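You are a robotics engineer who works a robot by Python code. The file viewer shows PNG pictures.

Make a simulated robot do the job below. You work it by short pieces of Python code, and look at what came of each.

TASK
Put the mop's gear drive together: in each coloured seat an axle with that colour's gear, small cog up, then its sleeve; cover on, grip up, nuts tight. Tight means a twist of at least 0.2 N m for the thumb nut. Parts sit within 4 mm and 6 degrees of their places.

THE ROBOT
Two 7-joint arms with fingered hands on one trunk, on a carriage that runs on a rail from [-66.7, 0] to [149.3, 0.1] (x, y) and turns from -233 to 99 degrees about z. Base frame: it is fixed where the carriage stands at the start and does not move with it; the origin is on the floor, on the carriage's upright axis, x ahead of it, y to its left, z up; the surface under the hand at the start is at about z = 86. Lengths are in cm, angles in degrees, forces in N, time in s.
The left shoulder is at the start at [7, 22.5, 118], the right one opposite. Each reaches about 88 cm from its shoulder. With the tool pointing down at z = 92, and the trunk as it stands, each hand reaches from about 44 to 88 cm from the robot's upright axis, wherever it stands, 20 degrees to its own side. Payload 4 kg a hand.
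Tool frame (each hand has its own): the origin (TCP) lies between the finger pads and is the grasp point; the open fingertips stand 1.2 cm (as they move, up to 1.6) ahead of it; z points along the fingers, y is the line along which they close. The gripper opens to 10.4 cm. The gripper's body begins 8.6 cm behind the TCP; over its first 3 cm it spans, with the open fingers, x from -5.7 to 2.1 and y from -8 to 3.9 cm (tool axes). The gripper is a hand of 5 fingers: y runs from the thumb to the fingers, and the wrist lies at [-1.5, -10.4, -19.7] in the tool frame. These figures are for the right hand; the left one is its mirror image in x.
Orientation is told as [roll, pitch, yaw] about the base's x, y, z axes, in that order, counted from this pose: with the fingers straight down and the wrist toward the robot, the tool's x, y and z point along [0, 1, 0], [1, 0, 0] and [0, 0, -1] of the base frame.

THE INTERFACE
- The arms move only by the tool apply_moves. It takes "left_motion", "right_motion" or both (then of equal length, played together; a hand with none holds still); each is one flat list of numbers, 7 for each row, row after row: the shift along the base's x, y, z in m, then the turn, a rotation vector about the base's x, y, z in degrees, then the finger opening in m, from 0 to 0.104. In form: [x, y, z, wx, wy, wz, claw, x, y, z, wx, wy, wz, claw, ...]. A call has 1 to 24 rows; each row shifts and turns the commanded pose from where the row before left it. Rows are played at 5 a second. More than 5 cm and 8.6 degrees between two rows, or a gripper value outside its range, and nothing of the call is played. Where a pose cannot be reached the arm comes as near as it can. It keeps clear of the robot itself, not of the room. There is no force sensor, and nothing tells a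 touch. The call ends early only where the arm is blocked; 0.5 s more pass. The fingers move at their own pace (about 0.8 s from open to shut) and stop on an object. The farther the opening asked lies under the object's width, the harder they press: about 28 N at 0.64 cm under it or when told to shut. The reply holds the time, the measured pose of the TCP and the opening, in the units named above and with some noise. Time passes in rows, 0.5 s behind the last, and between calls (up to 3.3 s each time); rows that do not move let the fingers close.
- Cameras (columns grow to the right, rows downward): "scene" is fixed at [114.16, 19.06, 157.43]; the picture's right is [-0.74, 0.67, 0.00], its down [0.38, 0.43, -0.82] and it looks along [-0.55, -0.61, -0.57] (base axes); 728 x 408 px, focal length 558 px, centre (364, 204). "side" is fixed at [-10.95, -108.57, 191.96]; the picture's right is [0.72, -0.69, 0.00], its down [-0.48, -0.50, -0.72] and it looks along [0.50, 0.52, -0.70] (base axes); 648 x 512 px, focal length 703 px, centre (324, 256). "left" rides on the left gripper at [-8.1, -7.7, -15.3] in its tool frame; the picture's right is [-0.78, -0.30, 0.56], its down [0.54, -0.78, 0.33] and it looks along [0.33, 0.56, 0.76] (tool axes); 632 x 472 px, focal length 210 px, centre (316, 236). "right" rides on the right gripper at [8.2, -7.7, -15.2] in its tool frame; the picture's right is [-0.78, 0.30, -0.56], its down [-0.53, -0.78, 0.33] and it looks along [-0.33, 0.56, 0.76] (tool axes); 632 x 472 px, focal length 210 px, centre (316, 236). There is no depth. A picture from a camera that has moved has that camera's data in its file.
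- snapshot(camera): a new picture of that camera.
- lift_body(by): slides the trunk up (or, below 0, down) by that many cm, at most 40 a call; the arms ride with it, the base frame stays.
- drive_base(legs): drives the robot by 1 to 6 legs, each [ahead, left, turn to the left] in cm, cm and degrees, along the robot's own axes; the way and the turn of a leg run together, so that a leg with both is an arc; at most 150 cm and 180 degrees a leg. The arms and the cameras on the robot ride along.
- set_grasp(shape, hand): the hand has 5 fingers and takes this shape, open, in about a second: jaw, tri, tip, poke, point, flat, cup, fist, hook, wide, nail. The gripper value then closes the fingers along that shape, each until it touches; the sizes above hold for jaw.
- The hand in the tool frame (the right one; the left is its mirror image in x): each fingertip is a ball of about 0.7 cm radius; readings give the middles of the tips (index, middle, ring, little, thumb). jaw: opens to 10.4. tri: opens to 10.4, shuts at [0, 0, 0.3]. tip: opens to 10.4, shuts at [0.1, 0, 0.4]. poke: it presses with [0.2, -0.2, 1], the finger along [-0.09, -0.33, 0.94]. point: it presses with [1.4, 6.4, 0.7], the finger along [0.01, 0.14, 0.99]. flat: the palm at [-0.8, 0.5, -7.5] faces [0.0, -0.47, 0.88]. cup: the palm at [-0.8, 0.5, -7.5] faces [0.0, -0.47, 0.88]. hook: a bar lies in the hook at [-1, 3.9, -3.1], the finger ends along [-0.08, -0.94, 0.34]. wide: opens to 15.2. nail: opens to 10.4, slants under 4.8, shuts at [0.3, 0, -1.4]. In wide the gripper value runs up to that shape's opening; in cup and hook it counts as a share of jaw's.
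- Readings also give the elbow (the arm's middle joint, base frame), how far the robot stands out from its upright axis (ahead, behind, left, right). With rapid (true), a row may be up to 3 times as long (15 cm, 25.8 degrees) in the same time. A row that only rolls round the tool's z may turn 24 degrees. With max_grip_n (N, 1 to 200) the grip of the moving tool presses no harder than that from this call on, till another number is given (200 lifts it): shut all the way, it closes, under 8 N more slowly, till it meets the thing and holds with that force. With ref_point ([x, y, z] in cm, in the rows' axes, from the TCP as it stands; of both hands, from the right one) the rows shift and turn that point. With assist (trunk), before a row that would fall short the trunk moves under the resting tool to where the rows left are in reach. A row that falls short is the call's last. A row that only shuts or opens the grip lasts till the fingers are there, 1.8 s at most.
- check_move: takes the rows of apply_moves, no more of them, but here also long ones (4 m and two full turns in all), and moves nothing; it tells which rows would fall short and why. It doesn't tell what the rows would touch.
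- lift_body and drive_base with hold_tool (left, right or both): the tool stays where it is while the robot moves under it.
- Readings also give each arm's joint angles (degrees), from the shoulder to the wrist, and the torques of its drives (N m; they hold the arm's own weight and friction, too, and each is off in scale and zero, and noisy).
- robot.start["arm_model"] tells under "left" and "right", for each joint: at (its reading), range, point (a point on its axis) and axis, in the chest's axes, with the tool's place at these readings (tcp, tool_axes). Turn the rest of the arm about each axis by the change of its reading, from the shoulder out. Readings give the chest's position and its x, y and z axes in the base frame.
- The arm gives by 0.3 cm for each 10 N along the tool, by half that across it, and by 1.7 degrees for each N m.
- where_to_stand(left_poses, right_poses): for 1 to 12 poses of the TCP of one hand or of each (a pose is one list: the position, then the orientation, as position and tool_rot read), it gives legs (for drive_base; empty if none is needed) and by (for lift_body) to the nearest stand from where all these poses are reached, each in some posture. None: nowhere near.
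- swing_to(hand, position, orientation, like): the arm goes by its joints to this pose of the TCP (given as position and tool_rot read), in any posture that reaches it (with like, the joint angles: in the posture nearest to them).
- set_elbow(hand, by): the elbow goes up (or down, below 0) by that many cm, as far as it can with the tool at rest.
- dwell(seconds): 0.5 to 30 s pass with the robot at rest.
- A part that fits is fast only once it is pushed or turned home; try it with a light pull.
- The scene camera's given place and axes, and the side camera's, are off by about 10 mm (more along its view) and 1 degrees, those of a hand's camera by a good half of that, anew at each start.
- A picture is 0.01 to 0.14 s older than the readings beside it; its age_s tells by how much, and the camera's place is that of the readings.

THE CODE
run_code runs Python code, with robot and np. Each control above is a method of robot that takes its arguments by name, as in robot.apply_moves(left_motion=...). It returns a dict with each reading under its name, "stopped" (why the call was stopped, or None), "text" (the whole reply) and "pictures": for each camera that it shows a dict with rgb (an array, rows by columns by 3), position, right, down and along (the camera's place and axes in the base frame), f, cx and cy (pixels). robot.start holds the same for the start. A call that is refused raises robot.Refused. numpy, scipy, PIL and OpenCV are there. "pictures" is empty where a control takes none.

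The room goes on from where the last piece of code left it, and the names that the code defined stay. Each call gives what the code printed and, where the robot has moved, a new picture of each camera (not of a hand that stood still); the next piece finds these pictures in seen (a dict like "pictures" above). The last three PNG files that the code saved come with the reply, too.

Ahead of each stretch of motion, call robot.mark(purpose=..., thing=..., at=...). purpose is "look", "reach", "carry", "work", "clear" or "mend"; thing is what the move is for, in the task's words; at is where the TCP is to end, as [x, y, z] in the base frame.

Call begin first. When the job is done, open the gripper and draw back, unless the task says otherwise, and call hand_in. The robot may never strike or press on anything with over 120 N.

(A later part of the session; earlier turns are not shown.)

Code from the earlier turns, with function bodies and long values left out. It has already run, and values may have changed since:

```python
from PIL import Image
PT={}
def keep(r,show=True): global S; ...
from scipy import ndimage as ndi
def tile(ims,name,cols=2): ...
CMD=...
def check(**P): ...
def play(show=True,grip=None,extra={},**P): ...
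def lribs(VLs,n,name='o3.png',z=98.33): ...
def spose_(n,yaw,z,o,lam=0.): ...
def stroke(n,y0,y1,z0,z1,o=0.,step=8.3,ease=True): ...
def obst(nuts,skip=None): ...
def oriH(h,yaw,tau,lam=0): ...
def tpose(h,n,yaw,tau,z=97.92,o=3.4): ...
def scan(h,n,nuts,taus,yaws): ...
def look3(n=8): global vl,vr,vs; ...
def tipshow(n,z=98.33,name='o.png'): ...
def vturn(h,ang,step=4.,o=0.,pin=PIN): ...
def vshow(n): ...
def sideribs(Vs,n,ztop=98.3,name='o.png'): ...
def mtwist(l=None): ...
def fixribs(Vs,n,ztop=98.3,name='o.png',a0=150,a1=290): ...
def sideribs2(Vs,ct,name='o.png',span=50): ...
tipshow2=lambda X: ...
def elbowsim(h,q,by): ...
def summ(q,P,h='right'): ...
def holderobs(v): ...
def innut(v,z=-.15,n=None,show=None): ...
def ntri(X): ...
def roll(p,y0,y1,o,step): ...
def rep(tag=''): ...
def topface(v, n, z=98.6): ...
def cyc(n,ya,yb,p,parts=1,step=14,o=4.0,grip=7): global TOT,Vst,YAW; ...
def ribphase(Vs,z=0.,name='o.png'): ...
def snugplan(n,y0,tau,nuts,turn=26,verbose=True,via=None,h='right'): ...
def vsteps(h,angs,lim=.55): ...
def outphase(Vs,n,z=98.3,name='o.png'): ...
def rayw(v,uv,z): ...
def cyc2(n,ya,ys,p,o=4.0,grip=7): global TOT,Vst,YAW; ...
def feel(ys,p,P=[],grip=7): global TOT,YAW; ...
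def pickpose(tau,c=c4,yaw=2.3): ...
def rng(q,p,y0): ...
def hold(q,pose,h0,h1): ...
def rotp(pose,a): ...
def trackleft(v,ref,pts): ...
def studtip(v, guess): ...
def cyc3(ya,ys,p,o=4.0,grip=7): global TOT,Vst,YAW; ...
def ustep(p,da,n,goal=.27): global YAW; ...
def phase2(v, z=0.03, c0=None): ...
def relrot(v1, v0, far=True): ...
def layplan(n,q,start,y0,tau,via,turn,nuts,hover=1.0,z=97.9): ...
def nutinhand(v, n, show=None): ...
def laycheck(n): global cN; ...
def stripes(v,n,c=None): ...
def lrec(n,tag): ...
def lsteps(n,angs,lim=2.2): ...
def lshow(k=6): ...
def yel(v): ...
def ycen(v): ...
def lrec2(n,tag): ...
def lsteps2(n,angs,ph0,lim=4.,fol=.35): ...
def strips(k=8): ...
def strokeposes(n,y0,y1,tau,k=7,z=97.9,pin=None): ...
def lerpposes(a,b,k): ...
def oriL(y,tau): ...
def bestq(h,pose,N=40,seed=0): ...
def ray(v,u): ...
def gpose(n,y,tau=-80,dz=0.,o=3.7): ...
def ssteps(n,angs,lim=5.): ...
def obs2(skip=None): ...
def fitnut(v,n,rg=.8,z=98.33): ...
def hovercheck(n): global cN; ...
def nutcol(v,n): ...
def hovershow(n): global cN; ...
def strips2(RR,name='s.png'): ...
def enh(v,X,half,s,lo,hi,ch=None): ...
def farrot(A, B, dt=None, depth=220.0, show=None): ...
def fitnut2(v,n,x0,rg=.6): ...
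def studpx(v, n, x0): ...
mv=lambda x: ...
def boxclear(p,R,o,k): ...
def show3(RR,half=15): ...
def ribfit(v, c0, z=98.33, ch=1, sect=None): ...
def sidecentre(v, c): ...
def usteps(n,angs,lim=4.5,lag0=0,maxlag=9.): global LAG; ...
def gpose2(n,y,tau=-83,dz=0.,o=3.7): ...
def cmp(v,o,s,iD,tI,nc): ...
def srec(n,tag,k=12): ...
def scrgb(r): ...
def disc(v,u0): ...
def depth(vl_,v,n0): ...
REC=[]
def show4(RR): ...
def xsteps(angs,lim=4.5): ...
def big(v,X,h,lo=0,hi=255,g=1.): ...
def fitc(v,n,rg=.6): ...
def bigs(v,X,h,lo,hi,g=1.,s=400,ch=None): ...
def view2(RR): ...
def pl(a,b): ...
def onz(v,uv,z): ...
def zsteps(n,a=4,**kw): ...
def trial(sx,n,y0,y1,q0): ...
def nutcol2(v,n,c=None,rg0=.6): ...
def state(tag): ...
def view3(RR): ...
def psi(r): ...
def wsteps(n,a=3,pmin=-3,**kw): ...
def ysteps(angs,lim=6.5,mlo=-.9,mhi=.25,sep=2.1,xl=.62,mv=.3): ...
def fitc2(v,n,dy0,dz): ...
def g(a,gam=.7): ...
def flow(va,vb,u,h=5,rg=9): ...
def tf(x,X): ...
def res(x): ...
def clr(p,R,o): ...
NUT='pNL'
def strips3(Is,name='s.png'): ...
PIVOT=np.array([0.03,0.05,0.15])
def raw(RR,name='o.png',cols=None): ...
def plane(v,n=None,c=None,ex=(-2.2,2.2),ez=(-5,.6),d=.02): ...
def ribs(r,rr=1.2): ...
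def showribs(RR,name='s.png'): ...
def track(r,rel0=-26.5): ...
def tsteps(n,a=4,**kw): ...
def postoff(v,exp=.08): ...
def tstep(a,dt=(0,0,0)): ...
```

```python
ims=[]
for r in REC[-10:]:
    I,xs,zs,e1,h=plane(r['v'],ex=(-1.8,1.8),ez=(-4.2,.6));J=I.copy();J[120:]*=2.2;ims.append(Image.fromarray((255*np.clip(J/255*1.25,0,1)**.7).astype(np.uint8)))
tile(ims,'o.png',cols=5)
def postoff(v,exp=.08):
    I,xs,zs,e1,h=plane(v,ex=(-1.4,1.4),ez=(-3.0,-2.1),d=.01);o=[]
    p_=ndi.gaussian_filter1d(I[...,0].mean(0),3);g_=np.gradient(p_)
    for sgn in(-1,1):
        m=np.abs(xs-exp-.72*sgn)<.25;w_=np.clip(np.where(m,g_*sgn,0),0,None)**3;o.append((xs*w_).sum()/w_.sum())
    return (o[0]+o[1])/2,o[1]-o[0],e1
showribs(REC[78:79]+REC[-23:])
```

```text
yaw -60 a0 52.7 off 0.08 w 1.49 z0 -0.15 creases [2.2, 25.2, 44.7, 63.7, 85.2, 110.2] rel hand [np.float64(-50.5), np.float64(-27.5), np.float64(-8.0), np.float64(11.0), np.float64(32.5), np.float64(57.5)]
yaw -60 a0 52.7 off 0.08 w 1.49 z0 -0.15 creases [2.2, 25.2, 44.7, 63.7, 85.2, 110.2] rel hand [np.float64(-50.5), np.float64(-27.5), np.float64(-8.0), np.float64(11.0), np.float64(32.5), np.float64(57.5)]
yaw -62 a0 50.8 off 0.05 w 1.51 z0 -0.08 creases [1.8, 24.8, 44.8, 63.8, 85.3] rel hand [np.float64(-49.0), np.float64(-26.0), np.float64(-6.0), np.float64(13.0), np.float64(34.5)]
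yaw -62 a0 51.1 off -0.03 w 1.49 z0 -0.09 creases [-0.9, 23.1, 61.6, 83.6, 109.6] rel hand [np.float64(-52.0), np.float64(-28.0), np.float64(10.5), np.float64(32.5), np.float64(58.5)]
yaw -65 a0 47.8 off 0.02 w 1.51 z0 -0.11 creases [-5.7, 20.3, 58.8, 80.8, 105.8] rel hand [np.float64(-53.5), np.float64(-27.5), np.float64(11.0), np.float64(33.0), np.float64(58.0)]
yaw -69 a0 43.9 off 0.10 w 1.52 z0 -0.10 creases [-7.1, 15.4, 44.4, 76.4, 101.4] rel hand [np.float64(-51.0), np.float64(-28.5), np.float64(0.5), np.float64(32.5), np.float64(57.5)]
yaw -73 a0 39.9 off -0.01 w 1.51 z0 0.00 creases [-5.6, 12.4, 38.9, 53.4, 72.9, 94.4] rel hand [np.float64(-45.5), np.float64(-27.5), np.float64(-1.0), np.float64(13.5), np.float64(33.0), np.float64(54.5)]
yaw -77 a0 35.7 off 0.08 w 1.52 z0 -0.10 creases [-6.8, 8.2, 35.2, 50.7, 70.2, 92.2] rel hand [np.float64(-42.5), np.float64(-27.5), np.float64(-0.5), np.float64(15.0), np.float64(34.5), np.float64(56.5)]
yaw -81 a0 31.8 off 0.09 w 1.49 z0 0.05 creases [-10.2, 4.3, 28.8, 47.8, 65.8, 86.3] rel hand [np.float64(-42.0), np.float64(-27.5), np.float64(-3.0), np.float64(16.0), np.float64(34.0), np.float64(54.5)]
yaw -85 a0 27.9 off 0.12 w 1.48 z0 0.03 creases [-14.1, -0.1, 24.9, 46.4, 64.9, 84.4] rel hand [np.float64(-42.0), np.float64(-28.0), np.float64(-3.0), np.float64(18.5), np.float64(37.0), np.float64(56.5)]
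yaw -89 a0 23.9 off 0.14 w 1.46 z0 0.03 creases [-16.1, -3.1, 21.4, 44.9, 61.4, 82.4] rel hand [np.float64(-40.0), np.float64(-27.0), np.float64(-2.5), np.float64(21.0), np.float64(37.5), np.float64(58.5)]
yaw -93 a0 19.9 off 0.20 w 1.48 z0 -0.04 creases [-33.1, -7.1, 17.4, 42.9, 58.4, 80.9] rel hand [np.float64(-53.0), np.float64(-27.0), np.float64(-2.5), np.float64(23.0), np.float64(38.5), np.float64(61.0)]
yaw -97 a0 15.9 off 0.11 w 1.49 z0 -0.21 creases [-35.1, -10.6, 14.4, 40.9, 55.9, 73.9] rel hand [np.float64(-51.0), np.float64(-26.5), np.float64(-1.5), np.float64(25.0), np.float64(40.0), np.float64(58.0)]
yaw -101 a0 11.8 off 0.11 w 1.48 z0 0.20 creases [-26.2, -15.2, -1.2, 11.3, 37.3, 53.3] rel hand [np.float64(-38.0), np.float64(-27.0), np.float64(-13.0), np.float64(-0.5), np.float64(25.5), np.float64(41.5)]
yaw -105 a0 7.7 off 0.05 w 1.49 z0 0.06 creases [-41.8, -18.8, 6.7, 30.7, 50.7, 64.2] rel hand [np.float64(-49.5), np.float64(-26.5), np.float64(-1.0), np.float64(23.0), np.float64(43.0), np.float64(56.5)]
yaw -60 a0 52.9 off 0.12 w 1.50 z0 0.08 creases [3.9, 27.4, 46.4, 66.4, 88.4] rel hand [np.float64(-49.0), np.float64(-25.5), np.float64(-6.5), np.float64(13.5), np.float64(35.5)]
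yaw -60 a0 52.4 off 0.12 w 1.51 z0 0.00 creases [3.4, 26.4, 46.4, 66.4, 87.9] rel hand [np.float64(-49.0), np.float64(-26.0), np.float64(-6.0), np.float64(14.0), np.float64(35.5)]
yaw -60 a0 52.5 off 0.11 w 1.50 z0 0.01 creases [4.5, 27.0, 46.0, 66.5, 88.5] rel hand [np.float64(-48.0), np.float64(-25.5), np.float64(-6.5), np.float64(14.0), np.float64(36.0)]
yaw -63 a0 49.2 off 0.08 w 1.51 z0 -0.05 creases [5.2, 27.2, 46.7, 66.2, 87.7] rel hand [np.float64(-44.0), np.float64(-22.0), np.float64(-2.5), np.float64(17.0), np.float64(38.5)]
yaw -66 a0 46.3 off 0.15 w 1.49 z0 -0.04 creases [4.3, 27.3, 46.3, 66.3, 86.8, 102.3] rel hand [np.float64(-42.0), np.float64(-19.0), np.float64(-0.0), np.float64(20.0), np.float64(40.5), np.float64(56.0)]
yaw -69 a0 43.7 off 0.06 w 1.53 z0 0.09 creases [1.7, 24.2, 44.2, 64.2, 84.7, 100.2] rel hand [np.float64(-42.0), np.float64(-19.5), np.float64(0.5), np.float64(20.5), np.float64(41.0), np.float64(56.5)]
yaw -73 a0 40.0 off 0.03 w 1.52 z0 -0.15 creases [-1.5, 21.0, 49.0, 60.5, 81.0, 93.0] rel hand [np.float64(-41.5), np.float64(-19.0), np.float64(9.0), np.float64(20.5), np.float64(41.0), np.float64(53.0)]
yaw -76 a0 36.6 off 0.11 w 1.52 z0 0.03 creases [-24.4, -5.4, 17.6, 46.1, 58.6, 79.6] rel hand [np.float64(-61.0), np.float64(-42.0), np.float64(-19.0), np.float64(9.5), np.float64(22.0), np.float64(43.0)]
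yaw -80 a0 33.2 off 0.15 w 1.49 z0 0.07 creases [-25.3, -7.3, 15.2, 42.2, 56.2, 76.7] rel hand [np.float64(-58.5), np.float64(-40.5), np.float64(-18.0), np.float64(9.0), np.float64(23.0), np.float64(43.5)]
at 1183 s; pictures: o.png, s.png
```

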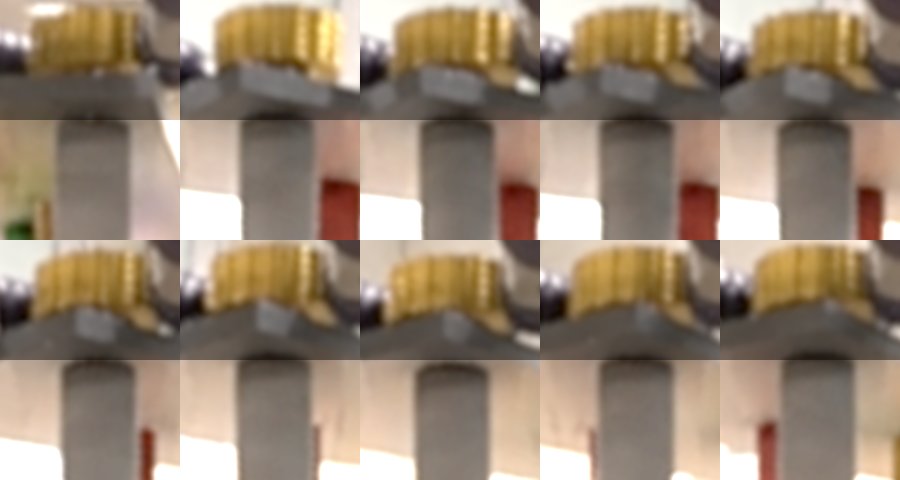

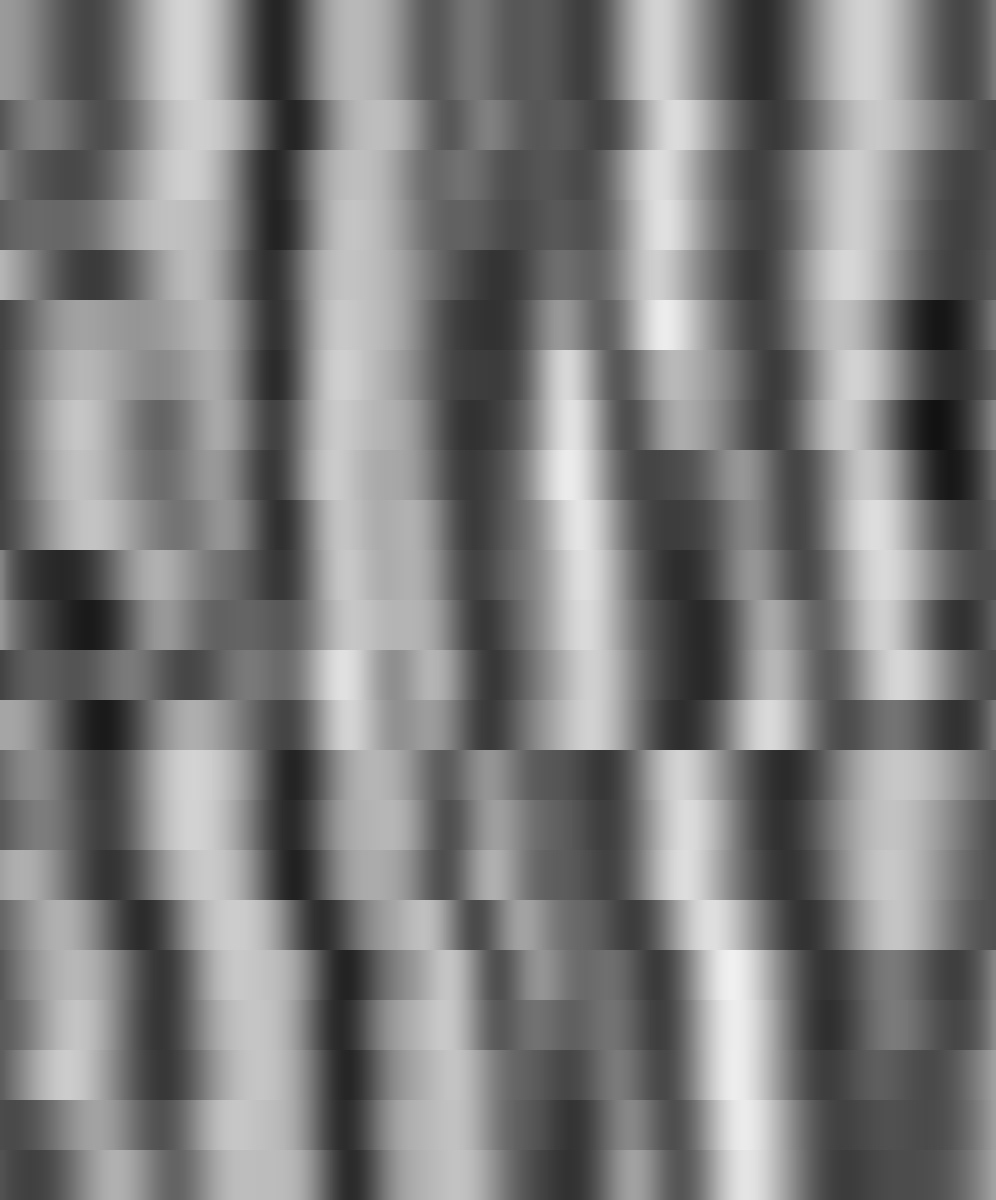

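```python
def usteps(n,a=3.5,rel=-18.,lagstep=2.2,**kw):
    for k in range(n):
        T0=np.array(S['right_fingertips'])[[0,4]]
        ok=ysteps([a],**kw);T=np.array(S['right_fingertips'])[[0,4]];r2,w=track(REC[-1],rel+1);print('    open',S['right_opening'],'crease world %.1f rel %.1f'%(w,r2))
        if not ok: return
        if np.abs(T-T0).max()>.3: print('tips moved');return
        if r2-rel>lagstep: print('lag');return
        rel=r2
usteps(3,mlo=-.3,mhi=.9,sep=2.6)
raw(REC[-4:]);showribs(REC[-6:])
```

```text
turn yaw -83 rib 11.9 (0.036) err [-0.08 -0.12 -0.1 ] [[-0.04, 1.62, 0.33], [0.08, -1.78, 0.35]] side [ 0.8 -1.1  0.5] M 0.28
    nut top [-0.35  0.07  0.05] by readings [-0.49 -0.05  0.03] drive moved [ 0.04 -0.02]
    open 1.78 crease world 11.7 rel -18.0
turn yaw -86 rib 12.6 (0.038) err [-0.07 -0.2   0.11] [[-0.04, 1.62, 0.33], [0.08, -1.78, 0.35]] side [ 0.6 -1.   0.5] M 0.26
    nut top [-0.41  0.1   0.1 ] by readings [-0.53 -0.03  0.09] drive moved [ 0.04 -0.02]
    open 1.78 crease world 10.3 rel -16.0
turn yaw -90 rib 2.2 (0.045) err [-0.28  0.08 -0.01] [[0.01, 1.5, 0.37], [0.08, -1.65, 0.24]] side [ 0.9 -0.2  0. ] M 0.03
    nut top [-0.44 -0.06  0.  ] by readings [-0.61  0.17 -0.2 ] drive moved [0.08 0.  ]
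    open 1.79 crease world 11.6 rel -11.5
lag
yaw -73 a0 40.0 off 0.03 w 1.52 z0 -0.15 creases [-1.5, 21.0, 49.0, 60.5, 81.0, 93.0] rel hand [np.float64(-41.5), np.float64(-19.0), np.float64(9.0), np.float64(20.5), np.float64(41.0), np.float64(53.0)]
yaw -76 a0 36.6 off 0.11 w 1.52 z0 0.03 creases [-24.4, -5.4, 17.6, 46.1, 58.6, 79.6] rel hand [np.float64(-61.0), np.float64(-42.0), np.float64(-19.0), np.float64(9.5), np.float64(22.0), np.float64(43.0)]
yaw -80 a0 33.2 off 0.15 w 1.49 z0 0.07 creases [-25.3, -7.3, 15.2, 42.2, 56.2, 76.7] rel hand [np.float64(-58.5), np.float64(-40.5), np.float64(-18.0), np.float64(9.0), np.float64(23.0), np.float64(43.5)]
yaw -83 a0 29.7 off 0.09 w 1.47 z0 -0.04 creases [-28.3, -11.3, 11.7, 38.2, 53.7, 72.2, 82.7] rel hand [np.float64(-58.0), np.float64(-41.0), np.float64(-18.0), np.float64(8.5), np.float64(24.0), np.float64(42.5), np.float64(53.0)]
yaw -86 a0 26.3 off 0.08 w 1.45 z0 -0.02 creases [-13.2, 10.3, 37.8, 53.8, 65.8, 84.8] rel hand [np.float64(-39.5), np.float64(-16.0), np.float64(11.5), np.float64(27.5), np.float64(39.5), np.float64(58.5)]
yaw -90 a0 23.1 off 0.20 w 1.49 z0 -0.14 creases [-12.9, 11.6, 38.1, 54.1, 67.1] rel hand [np.float64(-36.0), np.float64(-11.5), np.float64(15.0), np.float64(31.0), np.float64(44.0)]
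at 1186 s; pictures: scene, right, side, o.png, s.png
```

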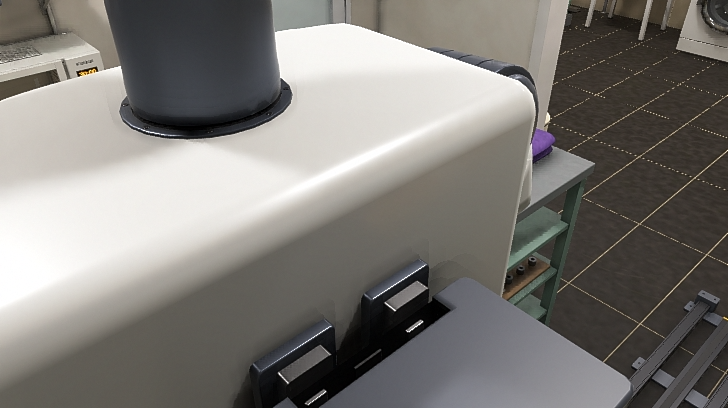

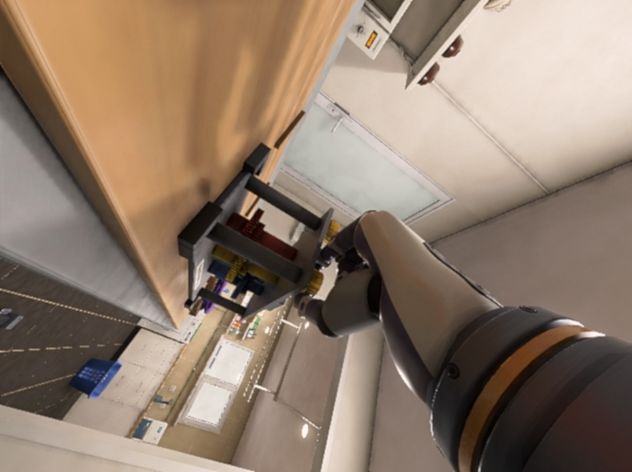

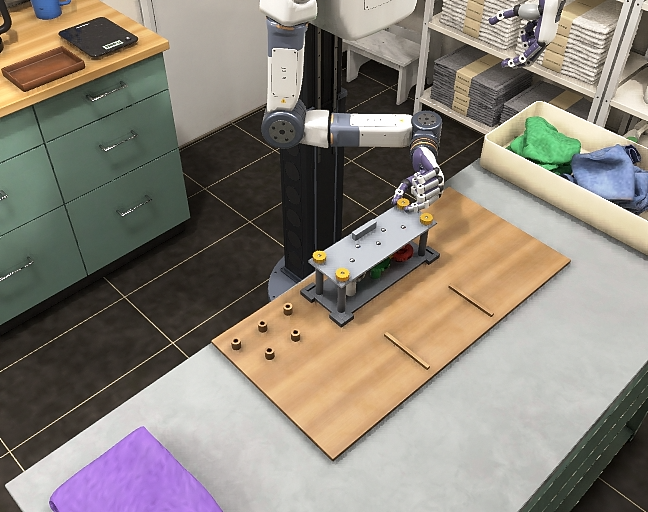

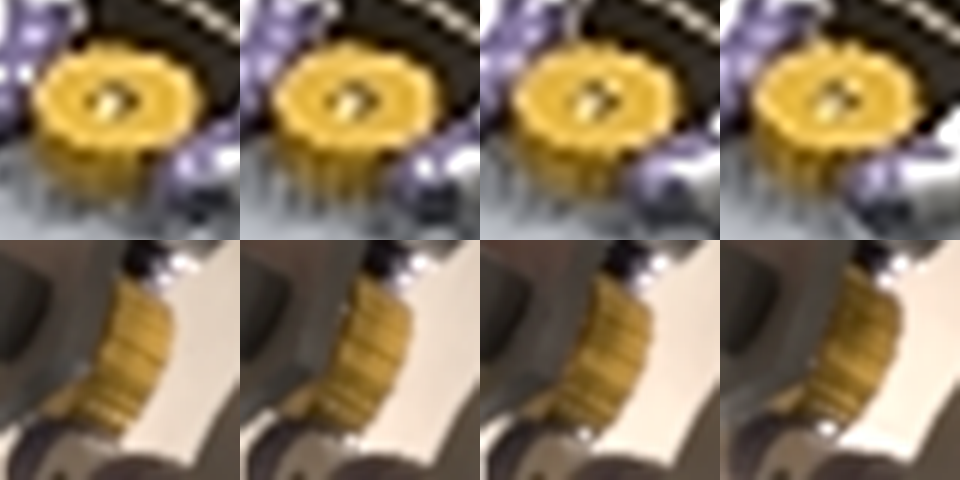

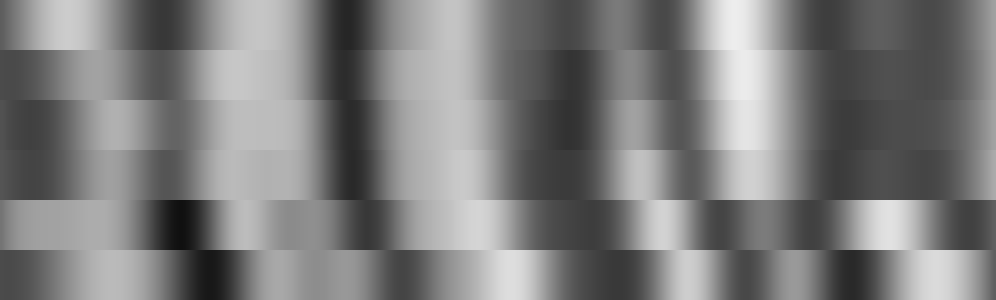

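```python
def ribs2(r):
    global NUT
    v=r['v'];c=v['tp']+v['tR']@r['top'];PT['tmp']=np.array([c[0],c[1],98.33]);old=NUT;NUT='tmp'
    try: q=ribs(r)
    finally: NUT=old;del PT['tmp']
    return q
for i in (38,39,40,41,42,43,44,47,48,49,50,51,52,53,54,55,58,59,60,66,67,72):
    r=REC[i];q=ribs2(r);print(i,'yaw %.0f a0-yaw %.1f off %.2f w %.2f'%(r['yaw'],q['a0']-r['yaw'],q['off'],q['w']),[float(round(x-q['a0'],1)) for x in q['cre']])
p,R,_=CMD['right']
P=[(p,R,3.3)]+[(a,b,3.3) for a,b,_ in vturn('right',-36,step=7.6,pin=PIVOT)]
print(check(right=P)[:30],P[-1][0])
```

```text
38 yaw -85 a0-yaw 112.7 off -0.03 w 1.53 [-41.0, -19.5, 9.5, 22.5, 41.5]
39 yaw -85 a0-yaw 112.0 off 0.05 w 1.50 [-49.0, -33.5, -10.5, 17.5, 37.5]
40 yaw -88 a0-yaw 112.2 off -0.04 w 1.52 [-46.0, -31.0, -7.5, 18.0, 35.0]
41 yaw -91 a0-yaw 112.1 off -0.04 w 1.50 [-44.5, -6.0, 21.0, 32.5]
42 yaw -94 a0-yaw 112.0 off 0.06 w 1.51 [-46.0, -31.5, -8.0, 17.5, 34.0]
43 yaw -98 a0-yaw 112.3 off -0.08 w 1.49 [-32.5, -8.0, 19.0, 36.5]
44 yaw -102 a0-yaw 112.5 off -0.13 w 1.47 [-53.5, -31.5, -18.5, -6.5, 20.0, 52.0]
47 yaw -18 a0-yaw 112.6 off -0.10 w 1.50 [-33.0, -8.5, 14.5, 39.5, 61.0]
48 yaw -20 a0-yaw 112.8 off -0.10 w 1.50 [-32.5, -7.5, 14.5, 37.0]
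49 yaw -24 a0-yaw 112.6 off -0.11 w 1.48 [-30.0, -5.5, 17.0, 36.5, 55.5]
50 yaw -28 a0-yaw 112.7 off -0.08 w 1.54 [-47.5, -28.5, -6.0, 16.5, 36.5, 57.5]
51 yaw -32 a0-yaw 112.6 off 0.02 w 1.70 [-53.5, -32.0, -9.5, 13.5, 31.0, 49.5]
52 yaw -36 a0-yaw 112.5 off -0.05 w 1.59 [-48.5, -28.0, -6.0, 16.0, 32.0, 53.5]
53 yaw -40 a0-yaw 112.7 off -0.11 w 1.49 [-43.5, -25.0, -3.0, 19.0, 33.0, 54.5]
54 yaw -44 a0-yaw 112.8 off -0.10 w 1.50 [-44.5, -26.5, -11.0, 16.0, 34.0, 58.0]
55 yaw -48 a0-yaw 112.7 off -0.11 w 1.49 [-44.5, -24.0, -5.0, 16.0, 36.5, 57.0]
58 yaw -7 a0-yaw 112.5 off -0.09 w 1.48 [-31.0, -8.0, 16.0, 41.0, 57.0]
59 yaw -7 a0-yaw 112.9 off -0.08 w 1.50 [-31.5, -8.0, 16.5, 41.0]
60 yaw -11 a0-yaw 112.8 off -0.09 w 1.50 [-43.0, -19.0, 5.0, 28.5, 49.0]
66 yaw 25 a0-yaw 112.5 off -0.07 w 1.50 [-61.0, -32.5, -8.5, 16.5, 30.5, 53.0]
67 yaw 25 a0-yaw 112.7 off -0.08 w 1.50 [-58.0, -31.5, -7.5, 18.0, 38.5, 60.0]
72 yaw 7 a0-yaw 112.2 off -0.07 w 1.52 [-61.0, -31.5, -8.0, 16.5, 39.5, 55.5]
every row is in reach
right fi [ 79.94 -40.16  97.89]
at 1186 s; pictures: scene, side
```

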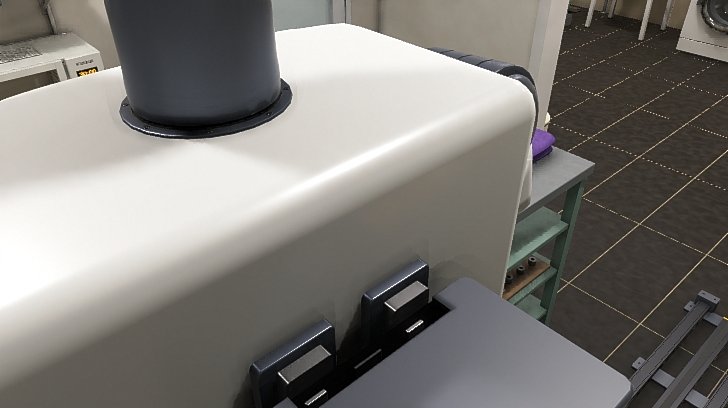

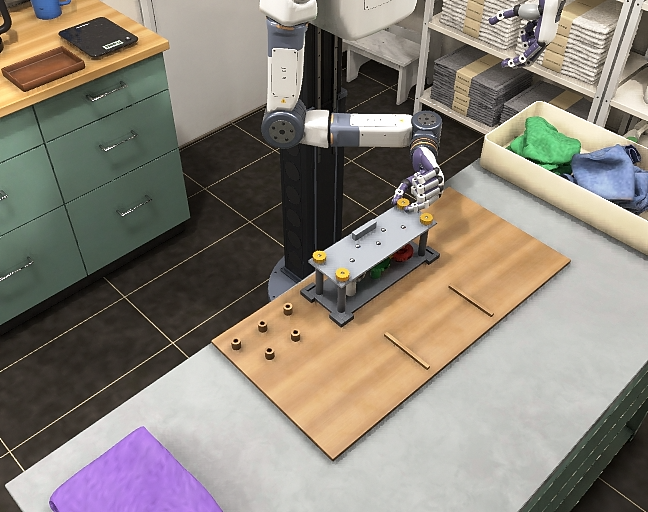

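```python
p,R,_=CMD['right']
robot.mark(purpose='clear',thing='thumb nut',at=[float(x) for x in p])
play(right=[(p,R,3.3)],show=False);state('open');raw(REC[-3:]);showribs(REC[-3:])
for i,r in enumerate(REC[:76]):
    v=r['v'];c=v['tp']+v['tR']@r['top']
    try: q=ribs2(r)
    except Exception as e: print(i,e);continue
    print(i,'at',c[:2].round(1),'yaw %.0f M %.2f z %.2f off %.2f w %.2f'%(r['yaw'],r['M'],r['top'][2],q['off'],q['w']),[float(round(x-q['a0'],1)) for x in q['cre']])
```

```text
open yaw -90 rib 20.5 (0.034) err [0.03 0.06 0.08] [[-0.07, 2.37, 0.41], [-0.01, -2.45, 0.22]] side [ 0.4 -0.  -0. ] M 0.00
    nut top [-0.43  0.07  0.35] by readings [-0.58  0.17  0.23] drive moved [0.06 0.  ]
yaw -86 a0 26.3 off 0.08 w 1.45 z0 -0.02 creases [-13.2, 10.3, 37.8, 53.8, 65.8, 84.8] rel hand [np.float64(-39.5), np.float64(-16.0), np.float64(11.5), np.float64(27.5), np.float64(39.5), np.float64(58.5)]
yaw -90 a0 23.1 off 0.20 w 1.49 z0 -0.14 creases [-12.9, 11.6, 38.1, 54.1, 67.1] rel hand [np.float64(-36.0), np.float64(-11.5), np.float64(15.0), np.float64(31.0), np.float64(44.0)]
yaw -90 a0 22.7 off 0.14 w 1.48 z0 -0.07 creases [-12.8, 11.7, 38.2, 54.2, 72.7] rel hand [np.float64(-35.5), np.float64(-11.0), np.float64(15.5), np.float64(31.5), np.float64(50.0)]
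0 at [ 80.4 -46.8] yaw -81 M -0.10 z -0.26 off -0.05 w 1.52 [-46.0, -31.5, -7.5, 10.5, 29.5, 50.0]
1 at [ 80.5 -46.9] yaw -81 M 0.14 z 0.09 off -0.08 w 1.50 [-47.5, -31.0, -8.0, 12.0, 30.0, 51.5]
2 at [ 80.5 -46.9] yaw -81 M -0.05 z -0.03 off -0.05 w 1.52 [-32.0, -8.5, 11.5, 30.5, 51.5]
3 at [ 80.4 -46.9] yaw -81 M -0.34 z -0.21 off -0.08 w 1.51 [-59.0, -34.0, -20.0, -10.0, 11.0, 30.5, 52.0]
4 at [ 80.4 -46.9] yaw -81 M -0.49 z -0.35 off -0.06 w 1.51 [-57.0, -32.5, -12.5, 11.5, 29.5, 53.5]
5 at [ 80.5 -46.9] yaw -85 M -0.37 z -0.24 off -0.08 w 1.52 [-53.5, -29.5, -6.5, 1.5, 15.0, 34.5, 57.5]
6 at [ 80.4 -46.9] yaw -89 M -0.36 z -0.38 off -0.08 w 1.50 [-44.0, -25.0, -1.0, 19.0, 39.0]
7 at [ 80.5 -47. ] yaw -93 M -0.30 z -0.41 off -0.06 w 1.52 [-43.0, -21.0, 6.0, 23.5, 43.5]
8 at [ 80.5 -47. ] yaw -93 M -0.48 z -0.44 off -0.05 w 1.52 [-43.5, -20.0, -8.0, 6.0, 22.5, 43.0]
9 at [ 80.5 -46.8] yaw -97 M -1.25 z -1.09 off -0.07 w 1.52 [-38.0, -21.0, -10.5, 27.5]
10 at [ 80.5 -46.9] yaw -81 M -0.01 z -0.06 off -0.04 w 1.51 [-44.5, -21.0, 8.0, 20.5, 41.0]
11 at [ 80.5 -47. ] yaw -81 M 0.09 z -0.22 off -0.04 w 1.51 [-45.0, -23.5, 8.0, 21.0, 40.0]
12 at [ 80.5 -47. ] yaw -81 M -0.07 z -0.23 off -0.05 w 1.50 [-44.5, -22.0, 7.5, 21.0, 40.0]
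13 at [ 80.5 -46.9] yaw -81 M -0.54 z -0.64 off -0.07 w 1.51 [-36.5, -15.5, 15.5, 38.5]
14 at [ 80.5 -46.8] yaw -85 M -0.78 z -0.94 off -0.07 w 1.53 [-24.5, -10.0, 28.0]
15 at [ 80.5 -46.7] yaw -85 M 0.00 z 0.00 off -0.07 w 1.49 [-31.5, -7.5, 12.5, 30.5, 52.0]
16 at [ 80.5 -46.8] yaw -85 M -0.02 z -0.18 off -0.09 w 1.51 [-37.5, -13.0, 15.0, 31.0, 46.0]
17 at [ 80.6 -46.9] yaw -85 M -0.16 z -0.11 off -0.07 w 1.50 [-37.5, -16.0, 13.5, 29.0, 42.5]
18 at [ 80.5 -46.7] yaw -89 M -0.22 z -0.08 off -0.07 w 1.51 [-40.5, -15.0, 13.0, 29.5, 48.0]
19 at [ 80.6 -46.8] yaw -93 M -1.17 z -0.95 off 0.05 w 1.52 [-58.5, -35.5, -20.5, -8.0, 31.5]
20 at [ 80.5 -46.6] yaw -85 M 0.02 z 0.03 off -0.07 w 1.50 [-48.5, -35.0, -11.0, 15.5, 29.0, 49.0]
21 at [ 80.6 -46.8] yaw -85 M 0.03 z -0.23 off -0.06 w 1.50 [-40.5, -16.5, 12.0, 36.0]
22 at [ 80.6 -46.7] yaw -89 M -0.60 z -0.29 off -0.09 w 1.49 [-39.0, -15.0, 14.0, 27.5]
23 at [ 80.5 -46.7] yaw -93 M -0.40 z -0.35 off -0.08 w 1.50 [-40.0, -15.0, 13.0, 27.0]
24 at [ 80.6 -46.8] yaw -97 M -0.17 z -0.05 off -0.07 w 1.51 [-37.0, -12.5, 14.5, 33.0]
25 at [ 80.6 -46.8] yaw -101 M -0.18 z -0.12 off -0.10 w 1.48 [-58.0, -37.0, -13.0, 14.0, 32.5]
26 at [ 80.7 -46.8] yaw -105 M -0.09 z -0.08 off -0.08 w 1.52 [-35.5, -10.5, 15.5, 36.5]
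27 at [ 80.7 -46.8] yaw -109 M -0.09 z -0.09 off -0.09 w 1.51 [-59.5, -36.0, -11.5, 15.0, 36.5]
28 at [ 80.7 -46.8] yaw -113 M -0.12 z -0.05 off -0.07 w 1.49 [-35.5, -12.5, 15.0, 37.0]
29 at [ 80.7 -46.7] yaw -117 M -0.03 z -0.16 off -0.11 w 1.45 [-60.5, -35.5, -22.5, 14.5, 37.0]
30 at [ 80.7 -46.8] yaw -121 M 0.12 z -0.13 off -0.09 w 1.45 [-58.0, -36.0, -23.0, -12.0, 14.5, 37.5]
31 at [ 80.7 -46.8] yaw -125 M 0.07 z -0.03 off -0.11 w 1.45 [-59.0, -36.5, -23.5, -12.0, 14.0, 37.5]
32 at [ 80.7 -46.8] yaw -129 M 0.07 z -0.13 off -0.09 w 1.45 [-58.0, -42.5, -26.0, 14.0, 40.0]
33 at [ 80.6 -46.9] yaw -85 M 0.10 z 0.26 off -0.04 w 1.52 [-48.5, -34.0, -10.5, 17.0, 31.0, 49.5]
34 at [ 80.4 -46.7] yaw -85 M -0.12 z -0.20 off -0.09 w 1.51 [-57.0, -32.5, -8.5, 24.0, 46.5]
35 at [ 80.5 -46.8] yaw -89 M -0.11 z -0.13 off -0.08 w 1.52 [-51.0, -28.5, -3.5, 27.0, 41.5]
36 at [ 80.5 -46.8] yaw -93 M 0.08 z -0.24 off -0.05 w 1.53 [-47.5, -23.0, 0.5, 27.5, 46.0]
37 at [ 80.5 -46.8] yaw -97 M -1.03 z -0.84 off -0.03 w 1.53 [-42.5, -25.0, -4.0, 14.5, 30.5]
38 at [ 80.5 -46.8] yaw -85 M -0.00 z 0.09 off -0.03 w 1.53 [-41.0, -19.5, 9.5, 22.5, 41.5]
39 at [ 80.5 -46.8] yaw -85 M 0.33 z 0.37 off 0.05 w 1.50 [-49.0, -33.5, -10.5, 17.5, 37.5]
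40 at [ 80.5 -46.7] yaw -88 M 0.93 z 0.47 off -0.04 w 1.52 [-46.0, -31.0, -7.5, 18.0, 35.0]
41 at [ 80.5 -46.8] yaw -91 M 0.89 z 0.40 off -0.04 w 1.50 [-44.5, -6.0, 21.0, 32.5]
42 at [ 80.5 -46.9] yaw -94 M 0.78 z 0.46 off 0.06 w 1.51 [-46.0, -31.5, -8.0, 17.5, 34.0]
43 at [ 80.5 -46.6] yaw -98 M 0.47 z 0.29 off -0.08 w 1.49 [-32.5, -8.0, 19.0, 36.5]
44 at [ 80.5 -46.6] yaw -102 M 0.64 z 0.24 off -0.13 w 1.47 [-53.5, -31.5, -18.5, -6.5, 20.0, 52.0]
45 at [ 80.5 -46.7] yaw -106 M 2.00 z 1.11 off 0.07 w 1.54 [-33.0, 7.0, 23.0, 48.5]
46 at [ 56.  -39.6] yaw -12 M 0.02 z 0.46 off -0.08 w 1.47 [-61.0, -34.5, -11.0, 13.0, 38.0]
47 at [ 56.  -39.6] yaw -18 M -0.04 z -0.15 off -0.10 w 1.50 [-33.0, -8.5, 14.5, 39.5, 61.0]
48 at [ 55.9 -39.6] yaw -20 M 0.40 z 0.38 off -0.10 w 1.50 [-32.5, -7.5, 14.5, 37.0]
49 at [ 56.  -39.6] yaw -24 M 0.54 z 0.31 off -0.11 w 1.48 [-30.0, -5.5, 17.0, 36.5, 55.5]
50 at [ 56.  -39.6] yaw -28 M 0.40 z 0.20 off -0.08 w 1.54 [-47.5, -28.5, -6.0, 16.5, 36.5, 57.5]
51 at [ 56.  -39.6] yaw -32 M 0.17 z 0.19 off 0.02 w 1.70 [-53.5, -32.0, -9.5, 13.5, 31.0, 49.5]
52 at [ 56.  -39.6] yaw -36 M 0.42 z 0.28 off -0.05 w 1.59 [-48.5, -28.0, -6.0, 16.0, 32.0, 53.5]
53 at [ 56.  -39.5] yaw -40 M 0.48 z 0.26 off -0.11 w 1.49 [-43.5, -25.0, -3.0, 19.0, 33.0, 54.5]
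54 at [ 55.9 -39.5] yaw -44 M 0.77 z 0.49 off -0.10 w 1.50 [-44.5, -26.5, -11.0, 16.0, 34.0, 58.0]
55 at [ 56.  -39.5] yaw -48 M 0.68 z 0.42 off -0.11 w 1.49 [-44.5, -24.0, -5.0, 16.0, 36.5, 57.0]
56 at [ 56.1 -39.6] yaw -48 M -0.06 z 0.13 off -0.02 w 1.53 [-47.0, -27.5, -7.0, 15.0, 36.5]
57 at [ 79.8 -40.4] yaw 4 M -0.03 z 0.38 off -0.03 w 1.50 [-41.5, -18.0, 6.0, 30.0, 45.5]
58 at [ 79.6 -40.5] yaw -7 M 0.02 z 0.11 off -0.09 w 1.48 [-31.0, -8.0, 16.0, 41.0, 57.0]
59 at [ 79.7 -40.5] yaw -7 M -0.31 z 0.10 off -0.08 w 1.50 [-31.5, -8.0, 16.5, 41.0]
60 at [ 79.7 -40.4] yaw -11 M -0.17 z 0.06 off -0.09 w 1.50 [-43.0, -19.0, 5.0, 28.5, 49.0]
61 at [ 79.6 -40.5] yaw -15 M 0.04 z 0.04 off -0.09 w 1.51 [-42.5, -18.0, 6.0, 36.5]
62 at [ 79.5 -40.5] yaw -19 M -0.17 z 0.00 off -0.09 w 1.52 [-39.5, -15.0, 9.5, 36.0, 56.5]
63 at [ 79.8 -40.4] yaw -23 M -0.99 z -0.52 off -0.01 w 1.58 [-53.5, -26.5, -1.5, 26.5, 37.0]
64 at [ 79.8 -40.4] yaw 8 M 0.06 z 0.03 off -0.02 w 1.50 [-40.0, -17.0, 7.5, 31.5, 46.5]
65 at [ 79.7 -40.4] yaw 2 M -0.21 z -0.10 off -0.08 w 1.51 [-33.0, -10.0, 14.5, 27.0, 38.0, 59.5]
66 at [ 79.8 -40.4] yaw 25 M 0.05 z 0.17 off -0.07 w 1.50 [-61.0, -32.5, -8.5, 16.5, 30.5, 53.0]
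67 at [ 79.7 -40.5] yaw 25 M -0.10 z -0.07 off -0.08 w 1.50 [-58.0, -31.5, -7.5, 18.0, 38.5, 60.0]
68 at [ 79.9 -40.3] yaw 21 M -0.42 z -0.30 off -0.02 w 1.53 [-34.0, -9.5, 15.5, 40.0]
69 at [ 79.8 -40.5] yaw 17 M -0.17 z -0.56 off -0.05 w 1.50 [-53.5, -28.5, -4.5, 20.0, 38.5]
70 at [ 79.9 -40.3] yaw 14 M -0.47 z -0.73 off -0.09 w 1.46 [-32.0, -8.0, 17.0, 38.0]
71 at [ 79.8 -40.5] yaw 14 M 0.05 z 0.32 off -0.01 w 1.52 [-38.5, -15.0, 9.0, 33.0, 49.0]
72 at [ 79.7 -40.5] yaw 7 M -0.04 z 0.29 off -0.07 w 1.52 [-61.0, -31.5, -8.0, 16.5, 39.5, 55.5]
73 at [ 79.8 -40.4] yaw 7 M -0.34 z -0.16 off -0.02 w 1.53 [-44.5, -20.0, 4.5, 38.0]
74 at [ 80.2 -40.1] yaw 3 M -0.49 z -0.70 off 0.04 w 1.56 [-34.5, -16.5, 15.0, 29.5, 45.5]
75 at [ 79.7 -40.2] yaw -62 M -0.04 z 0.37 off -0.08 w 1.48 [-47.0, -24.0, -4.0, 15.0, 38.0]
at 1187 s; pictures: scene, right, side, o.png, s.png
```

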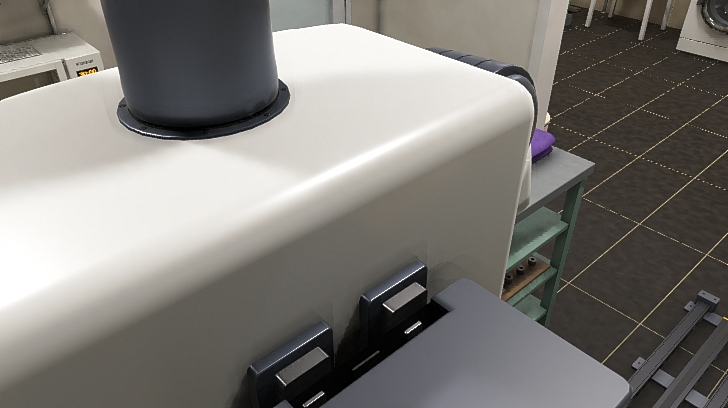

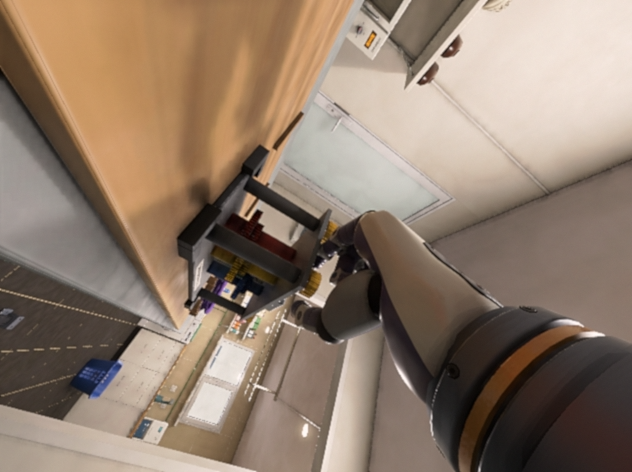

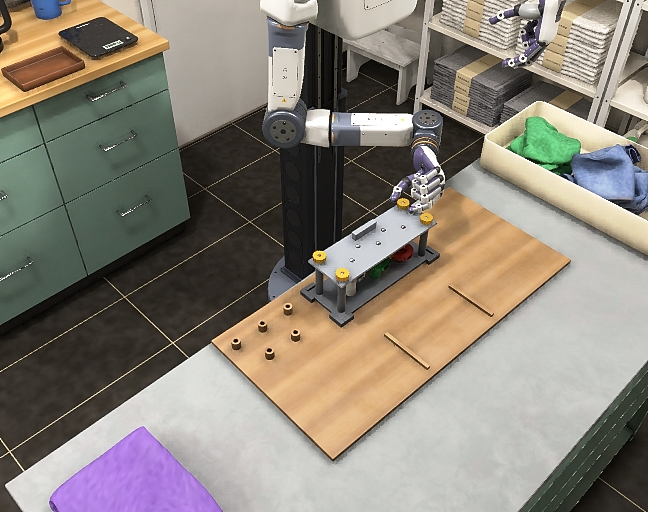

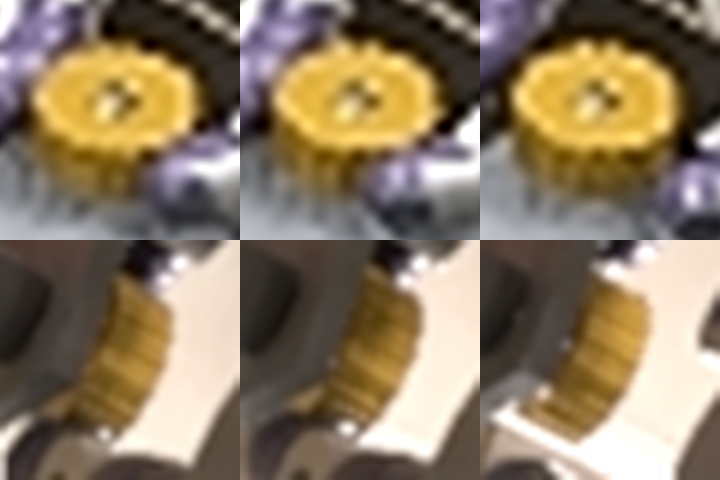

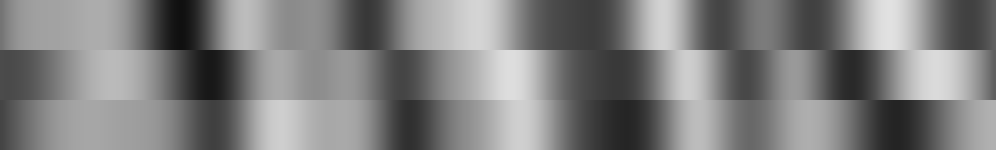

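```python
p,R,_=CMD['right'];pn,Rn,_=vturn('right',2.5,step=4,pin=np.array([0,.1,.3]))[-1];pn=pn+Rn@np.array([0,.08,0.03])
robot.mark(purpose='work',thing='thumb nut',at=[float(x) for x in pn])
play(right=[(pn,Rn,3.3),(pn,Rn,0.),(pn,Rn,0.)],grip=6,show=False);state('6N');print('open',S['right_opening'])
raw(REC[-3:]);showribs(REC[-3:])
```

```text
6N yaw -92 rib 3.6 (0.069) err [ 0.02 -0.05  0.01] [[0.09, 1.71, 0.38], [-0.02, -1.89, 0.26]] side [ 1.1 -0.6  0.2] M 0.13
    nut top [-0.36 -0.19  0.24] by readings [-0.45  0.09  0.06] drive moved [ 0.06 -0.02]
open 1.97
yaw -90 a0 23.1 off 0.20 w 1.49 z0 -0.14 creases [-12.9, 11.6, 38.1, 54.1, 67.1] rel hand [np.float64(-36.0), np.float64(-11.5), np.float64(15.0), np.float64(31.0), np.float64(44.0)]
yaw -90 a0 22.7 off 0.14 w 1.48 z0 -0.07 creases [-12.8, 11.7, 38.2, 54.2, 72.7] rel hand [np.float64(-35.5), np.float64(-11.0), np.float64(15.5), np.float64(31.5), np.float64(50.0)]
yaw -92 a0 20.0 off 0.20 w 1.47 z0 -0.05 creases [-41.0, -12.5, 12.5, 38.5, 62.5] rel hand [np.float64(-61.0), np.float64(-32.5), np.float64(-7.5), np.float64(18.5), np.float64(42.5)]
at 1189 s; pictures: scene, right, side, o.png, s.png
```

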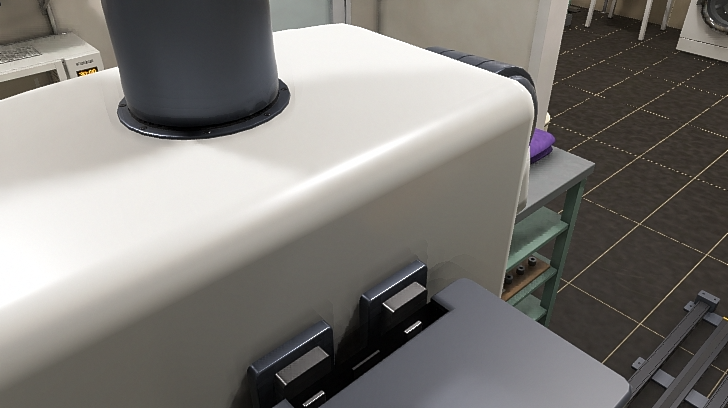

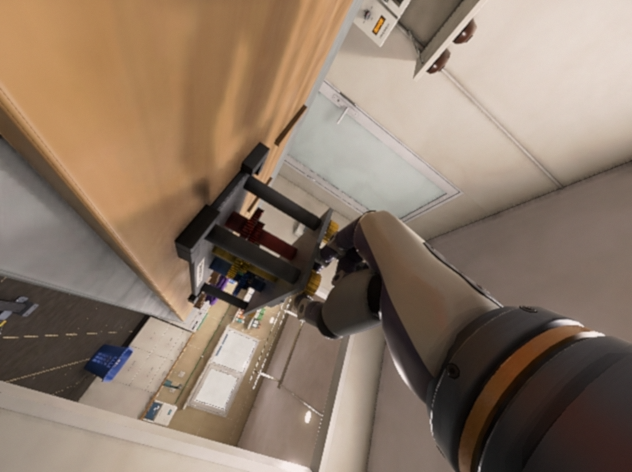

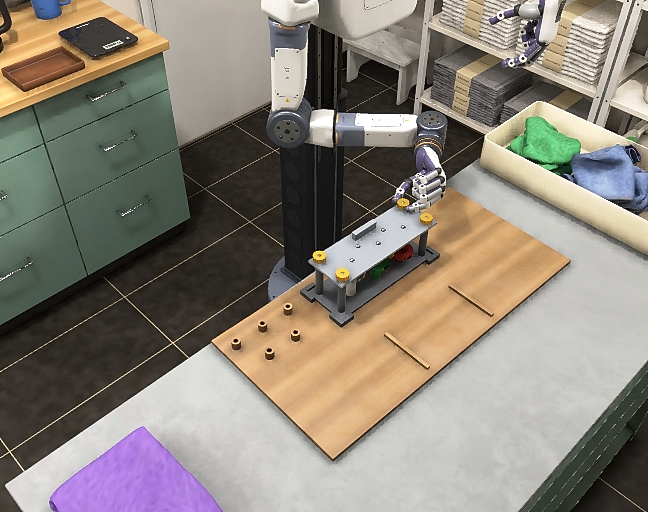

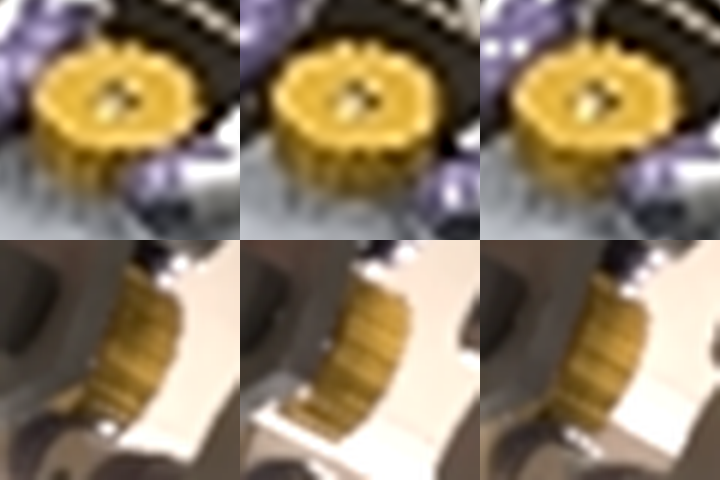

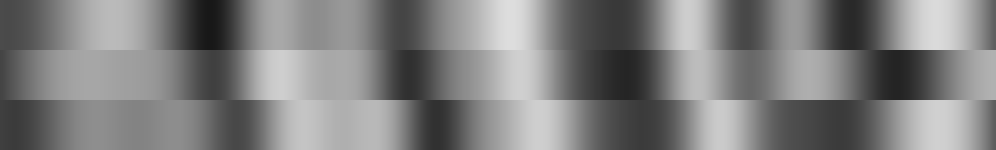

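```python
p,R,_=CMD['right']
play(right=[(p,R,0.)]*2,grip=15,show=False);state('15N');print('open',S['right_opening'])
raw(REC[-3:]);showribs(REC[-3:])
```

```text
15N yaw -92 rib 0.4 (0.088) err [-0.08  0.06  0.02] [[0.06, 1.26, 0.39], [0.08, -1.38, 0.19]] side [ 0.4 -0.1  0. ] M 0.03
    nut top [-0.39 -0.12  0.05] by readings [-0.41  0.07 -0.05] drive moved [ 0.06 -0.02]
open 1.46
yaw -90 a0 22.7 off 0.14 w 1.48 z0 -0.07 creases [-12.8, 11.7, 38.2, 54.2, 72.7] rel hand [np.float64(-35.5), np.float64(-11.0), np.float64(15.5), np.float64(31.5), np.float64(50.0)]
yaw -92 a0 20.0 off 0.20 w 1.47 z0 -0.05 creases [-41.0, -12.5, 12.5, 38.5, 62.5] rel hand [np.float64(-61.0), np.float64(-32.5), np.float64(-7.5), np.float64(18.5), np.float64(42.5)]
yaw -92 a0 20.2 off 0.12 w 1.48 z0 0.03 creases [-36.3, -11.8, 13.2, 40.7, 63.2] rel hand [np.float64(-56.5), np.float64(-32.0), np.float64(-7.0), np.float64(20.5), np.float64(43.0)]
at 1190 s; pictures: scene, right, side, o.png, s.png
```

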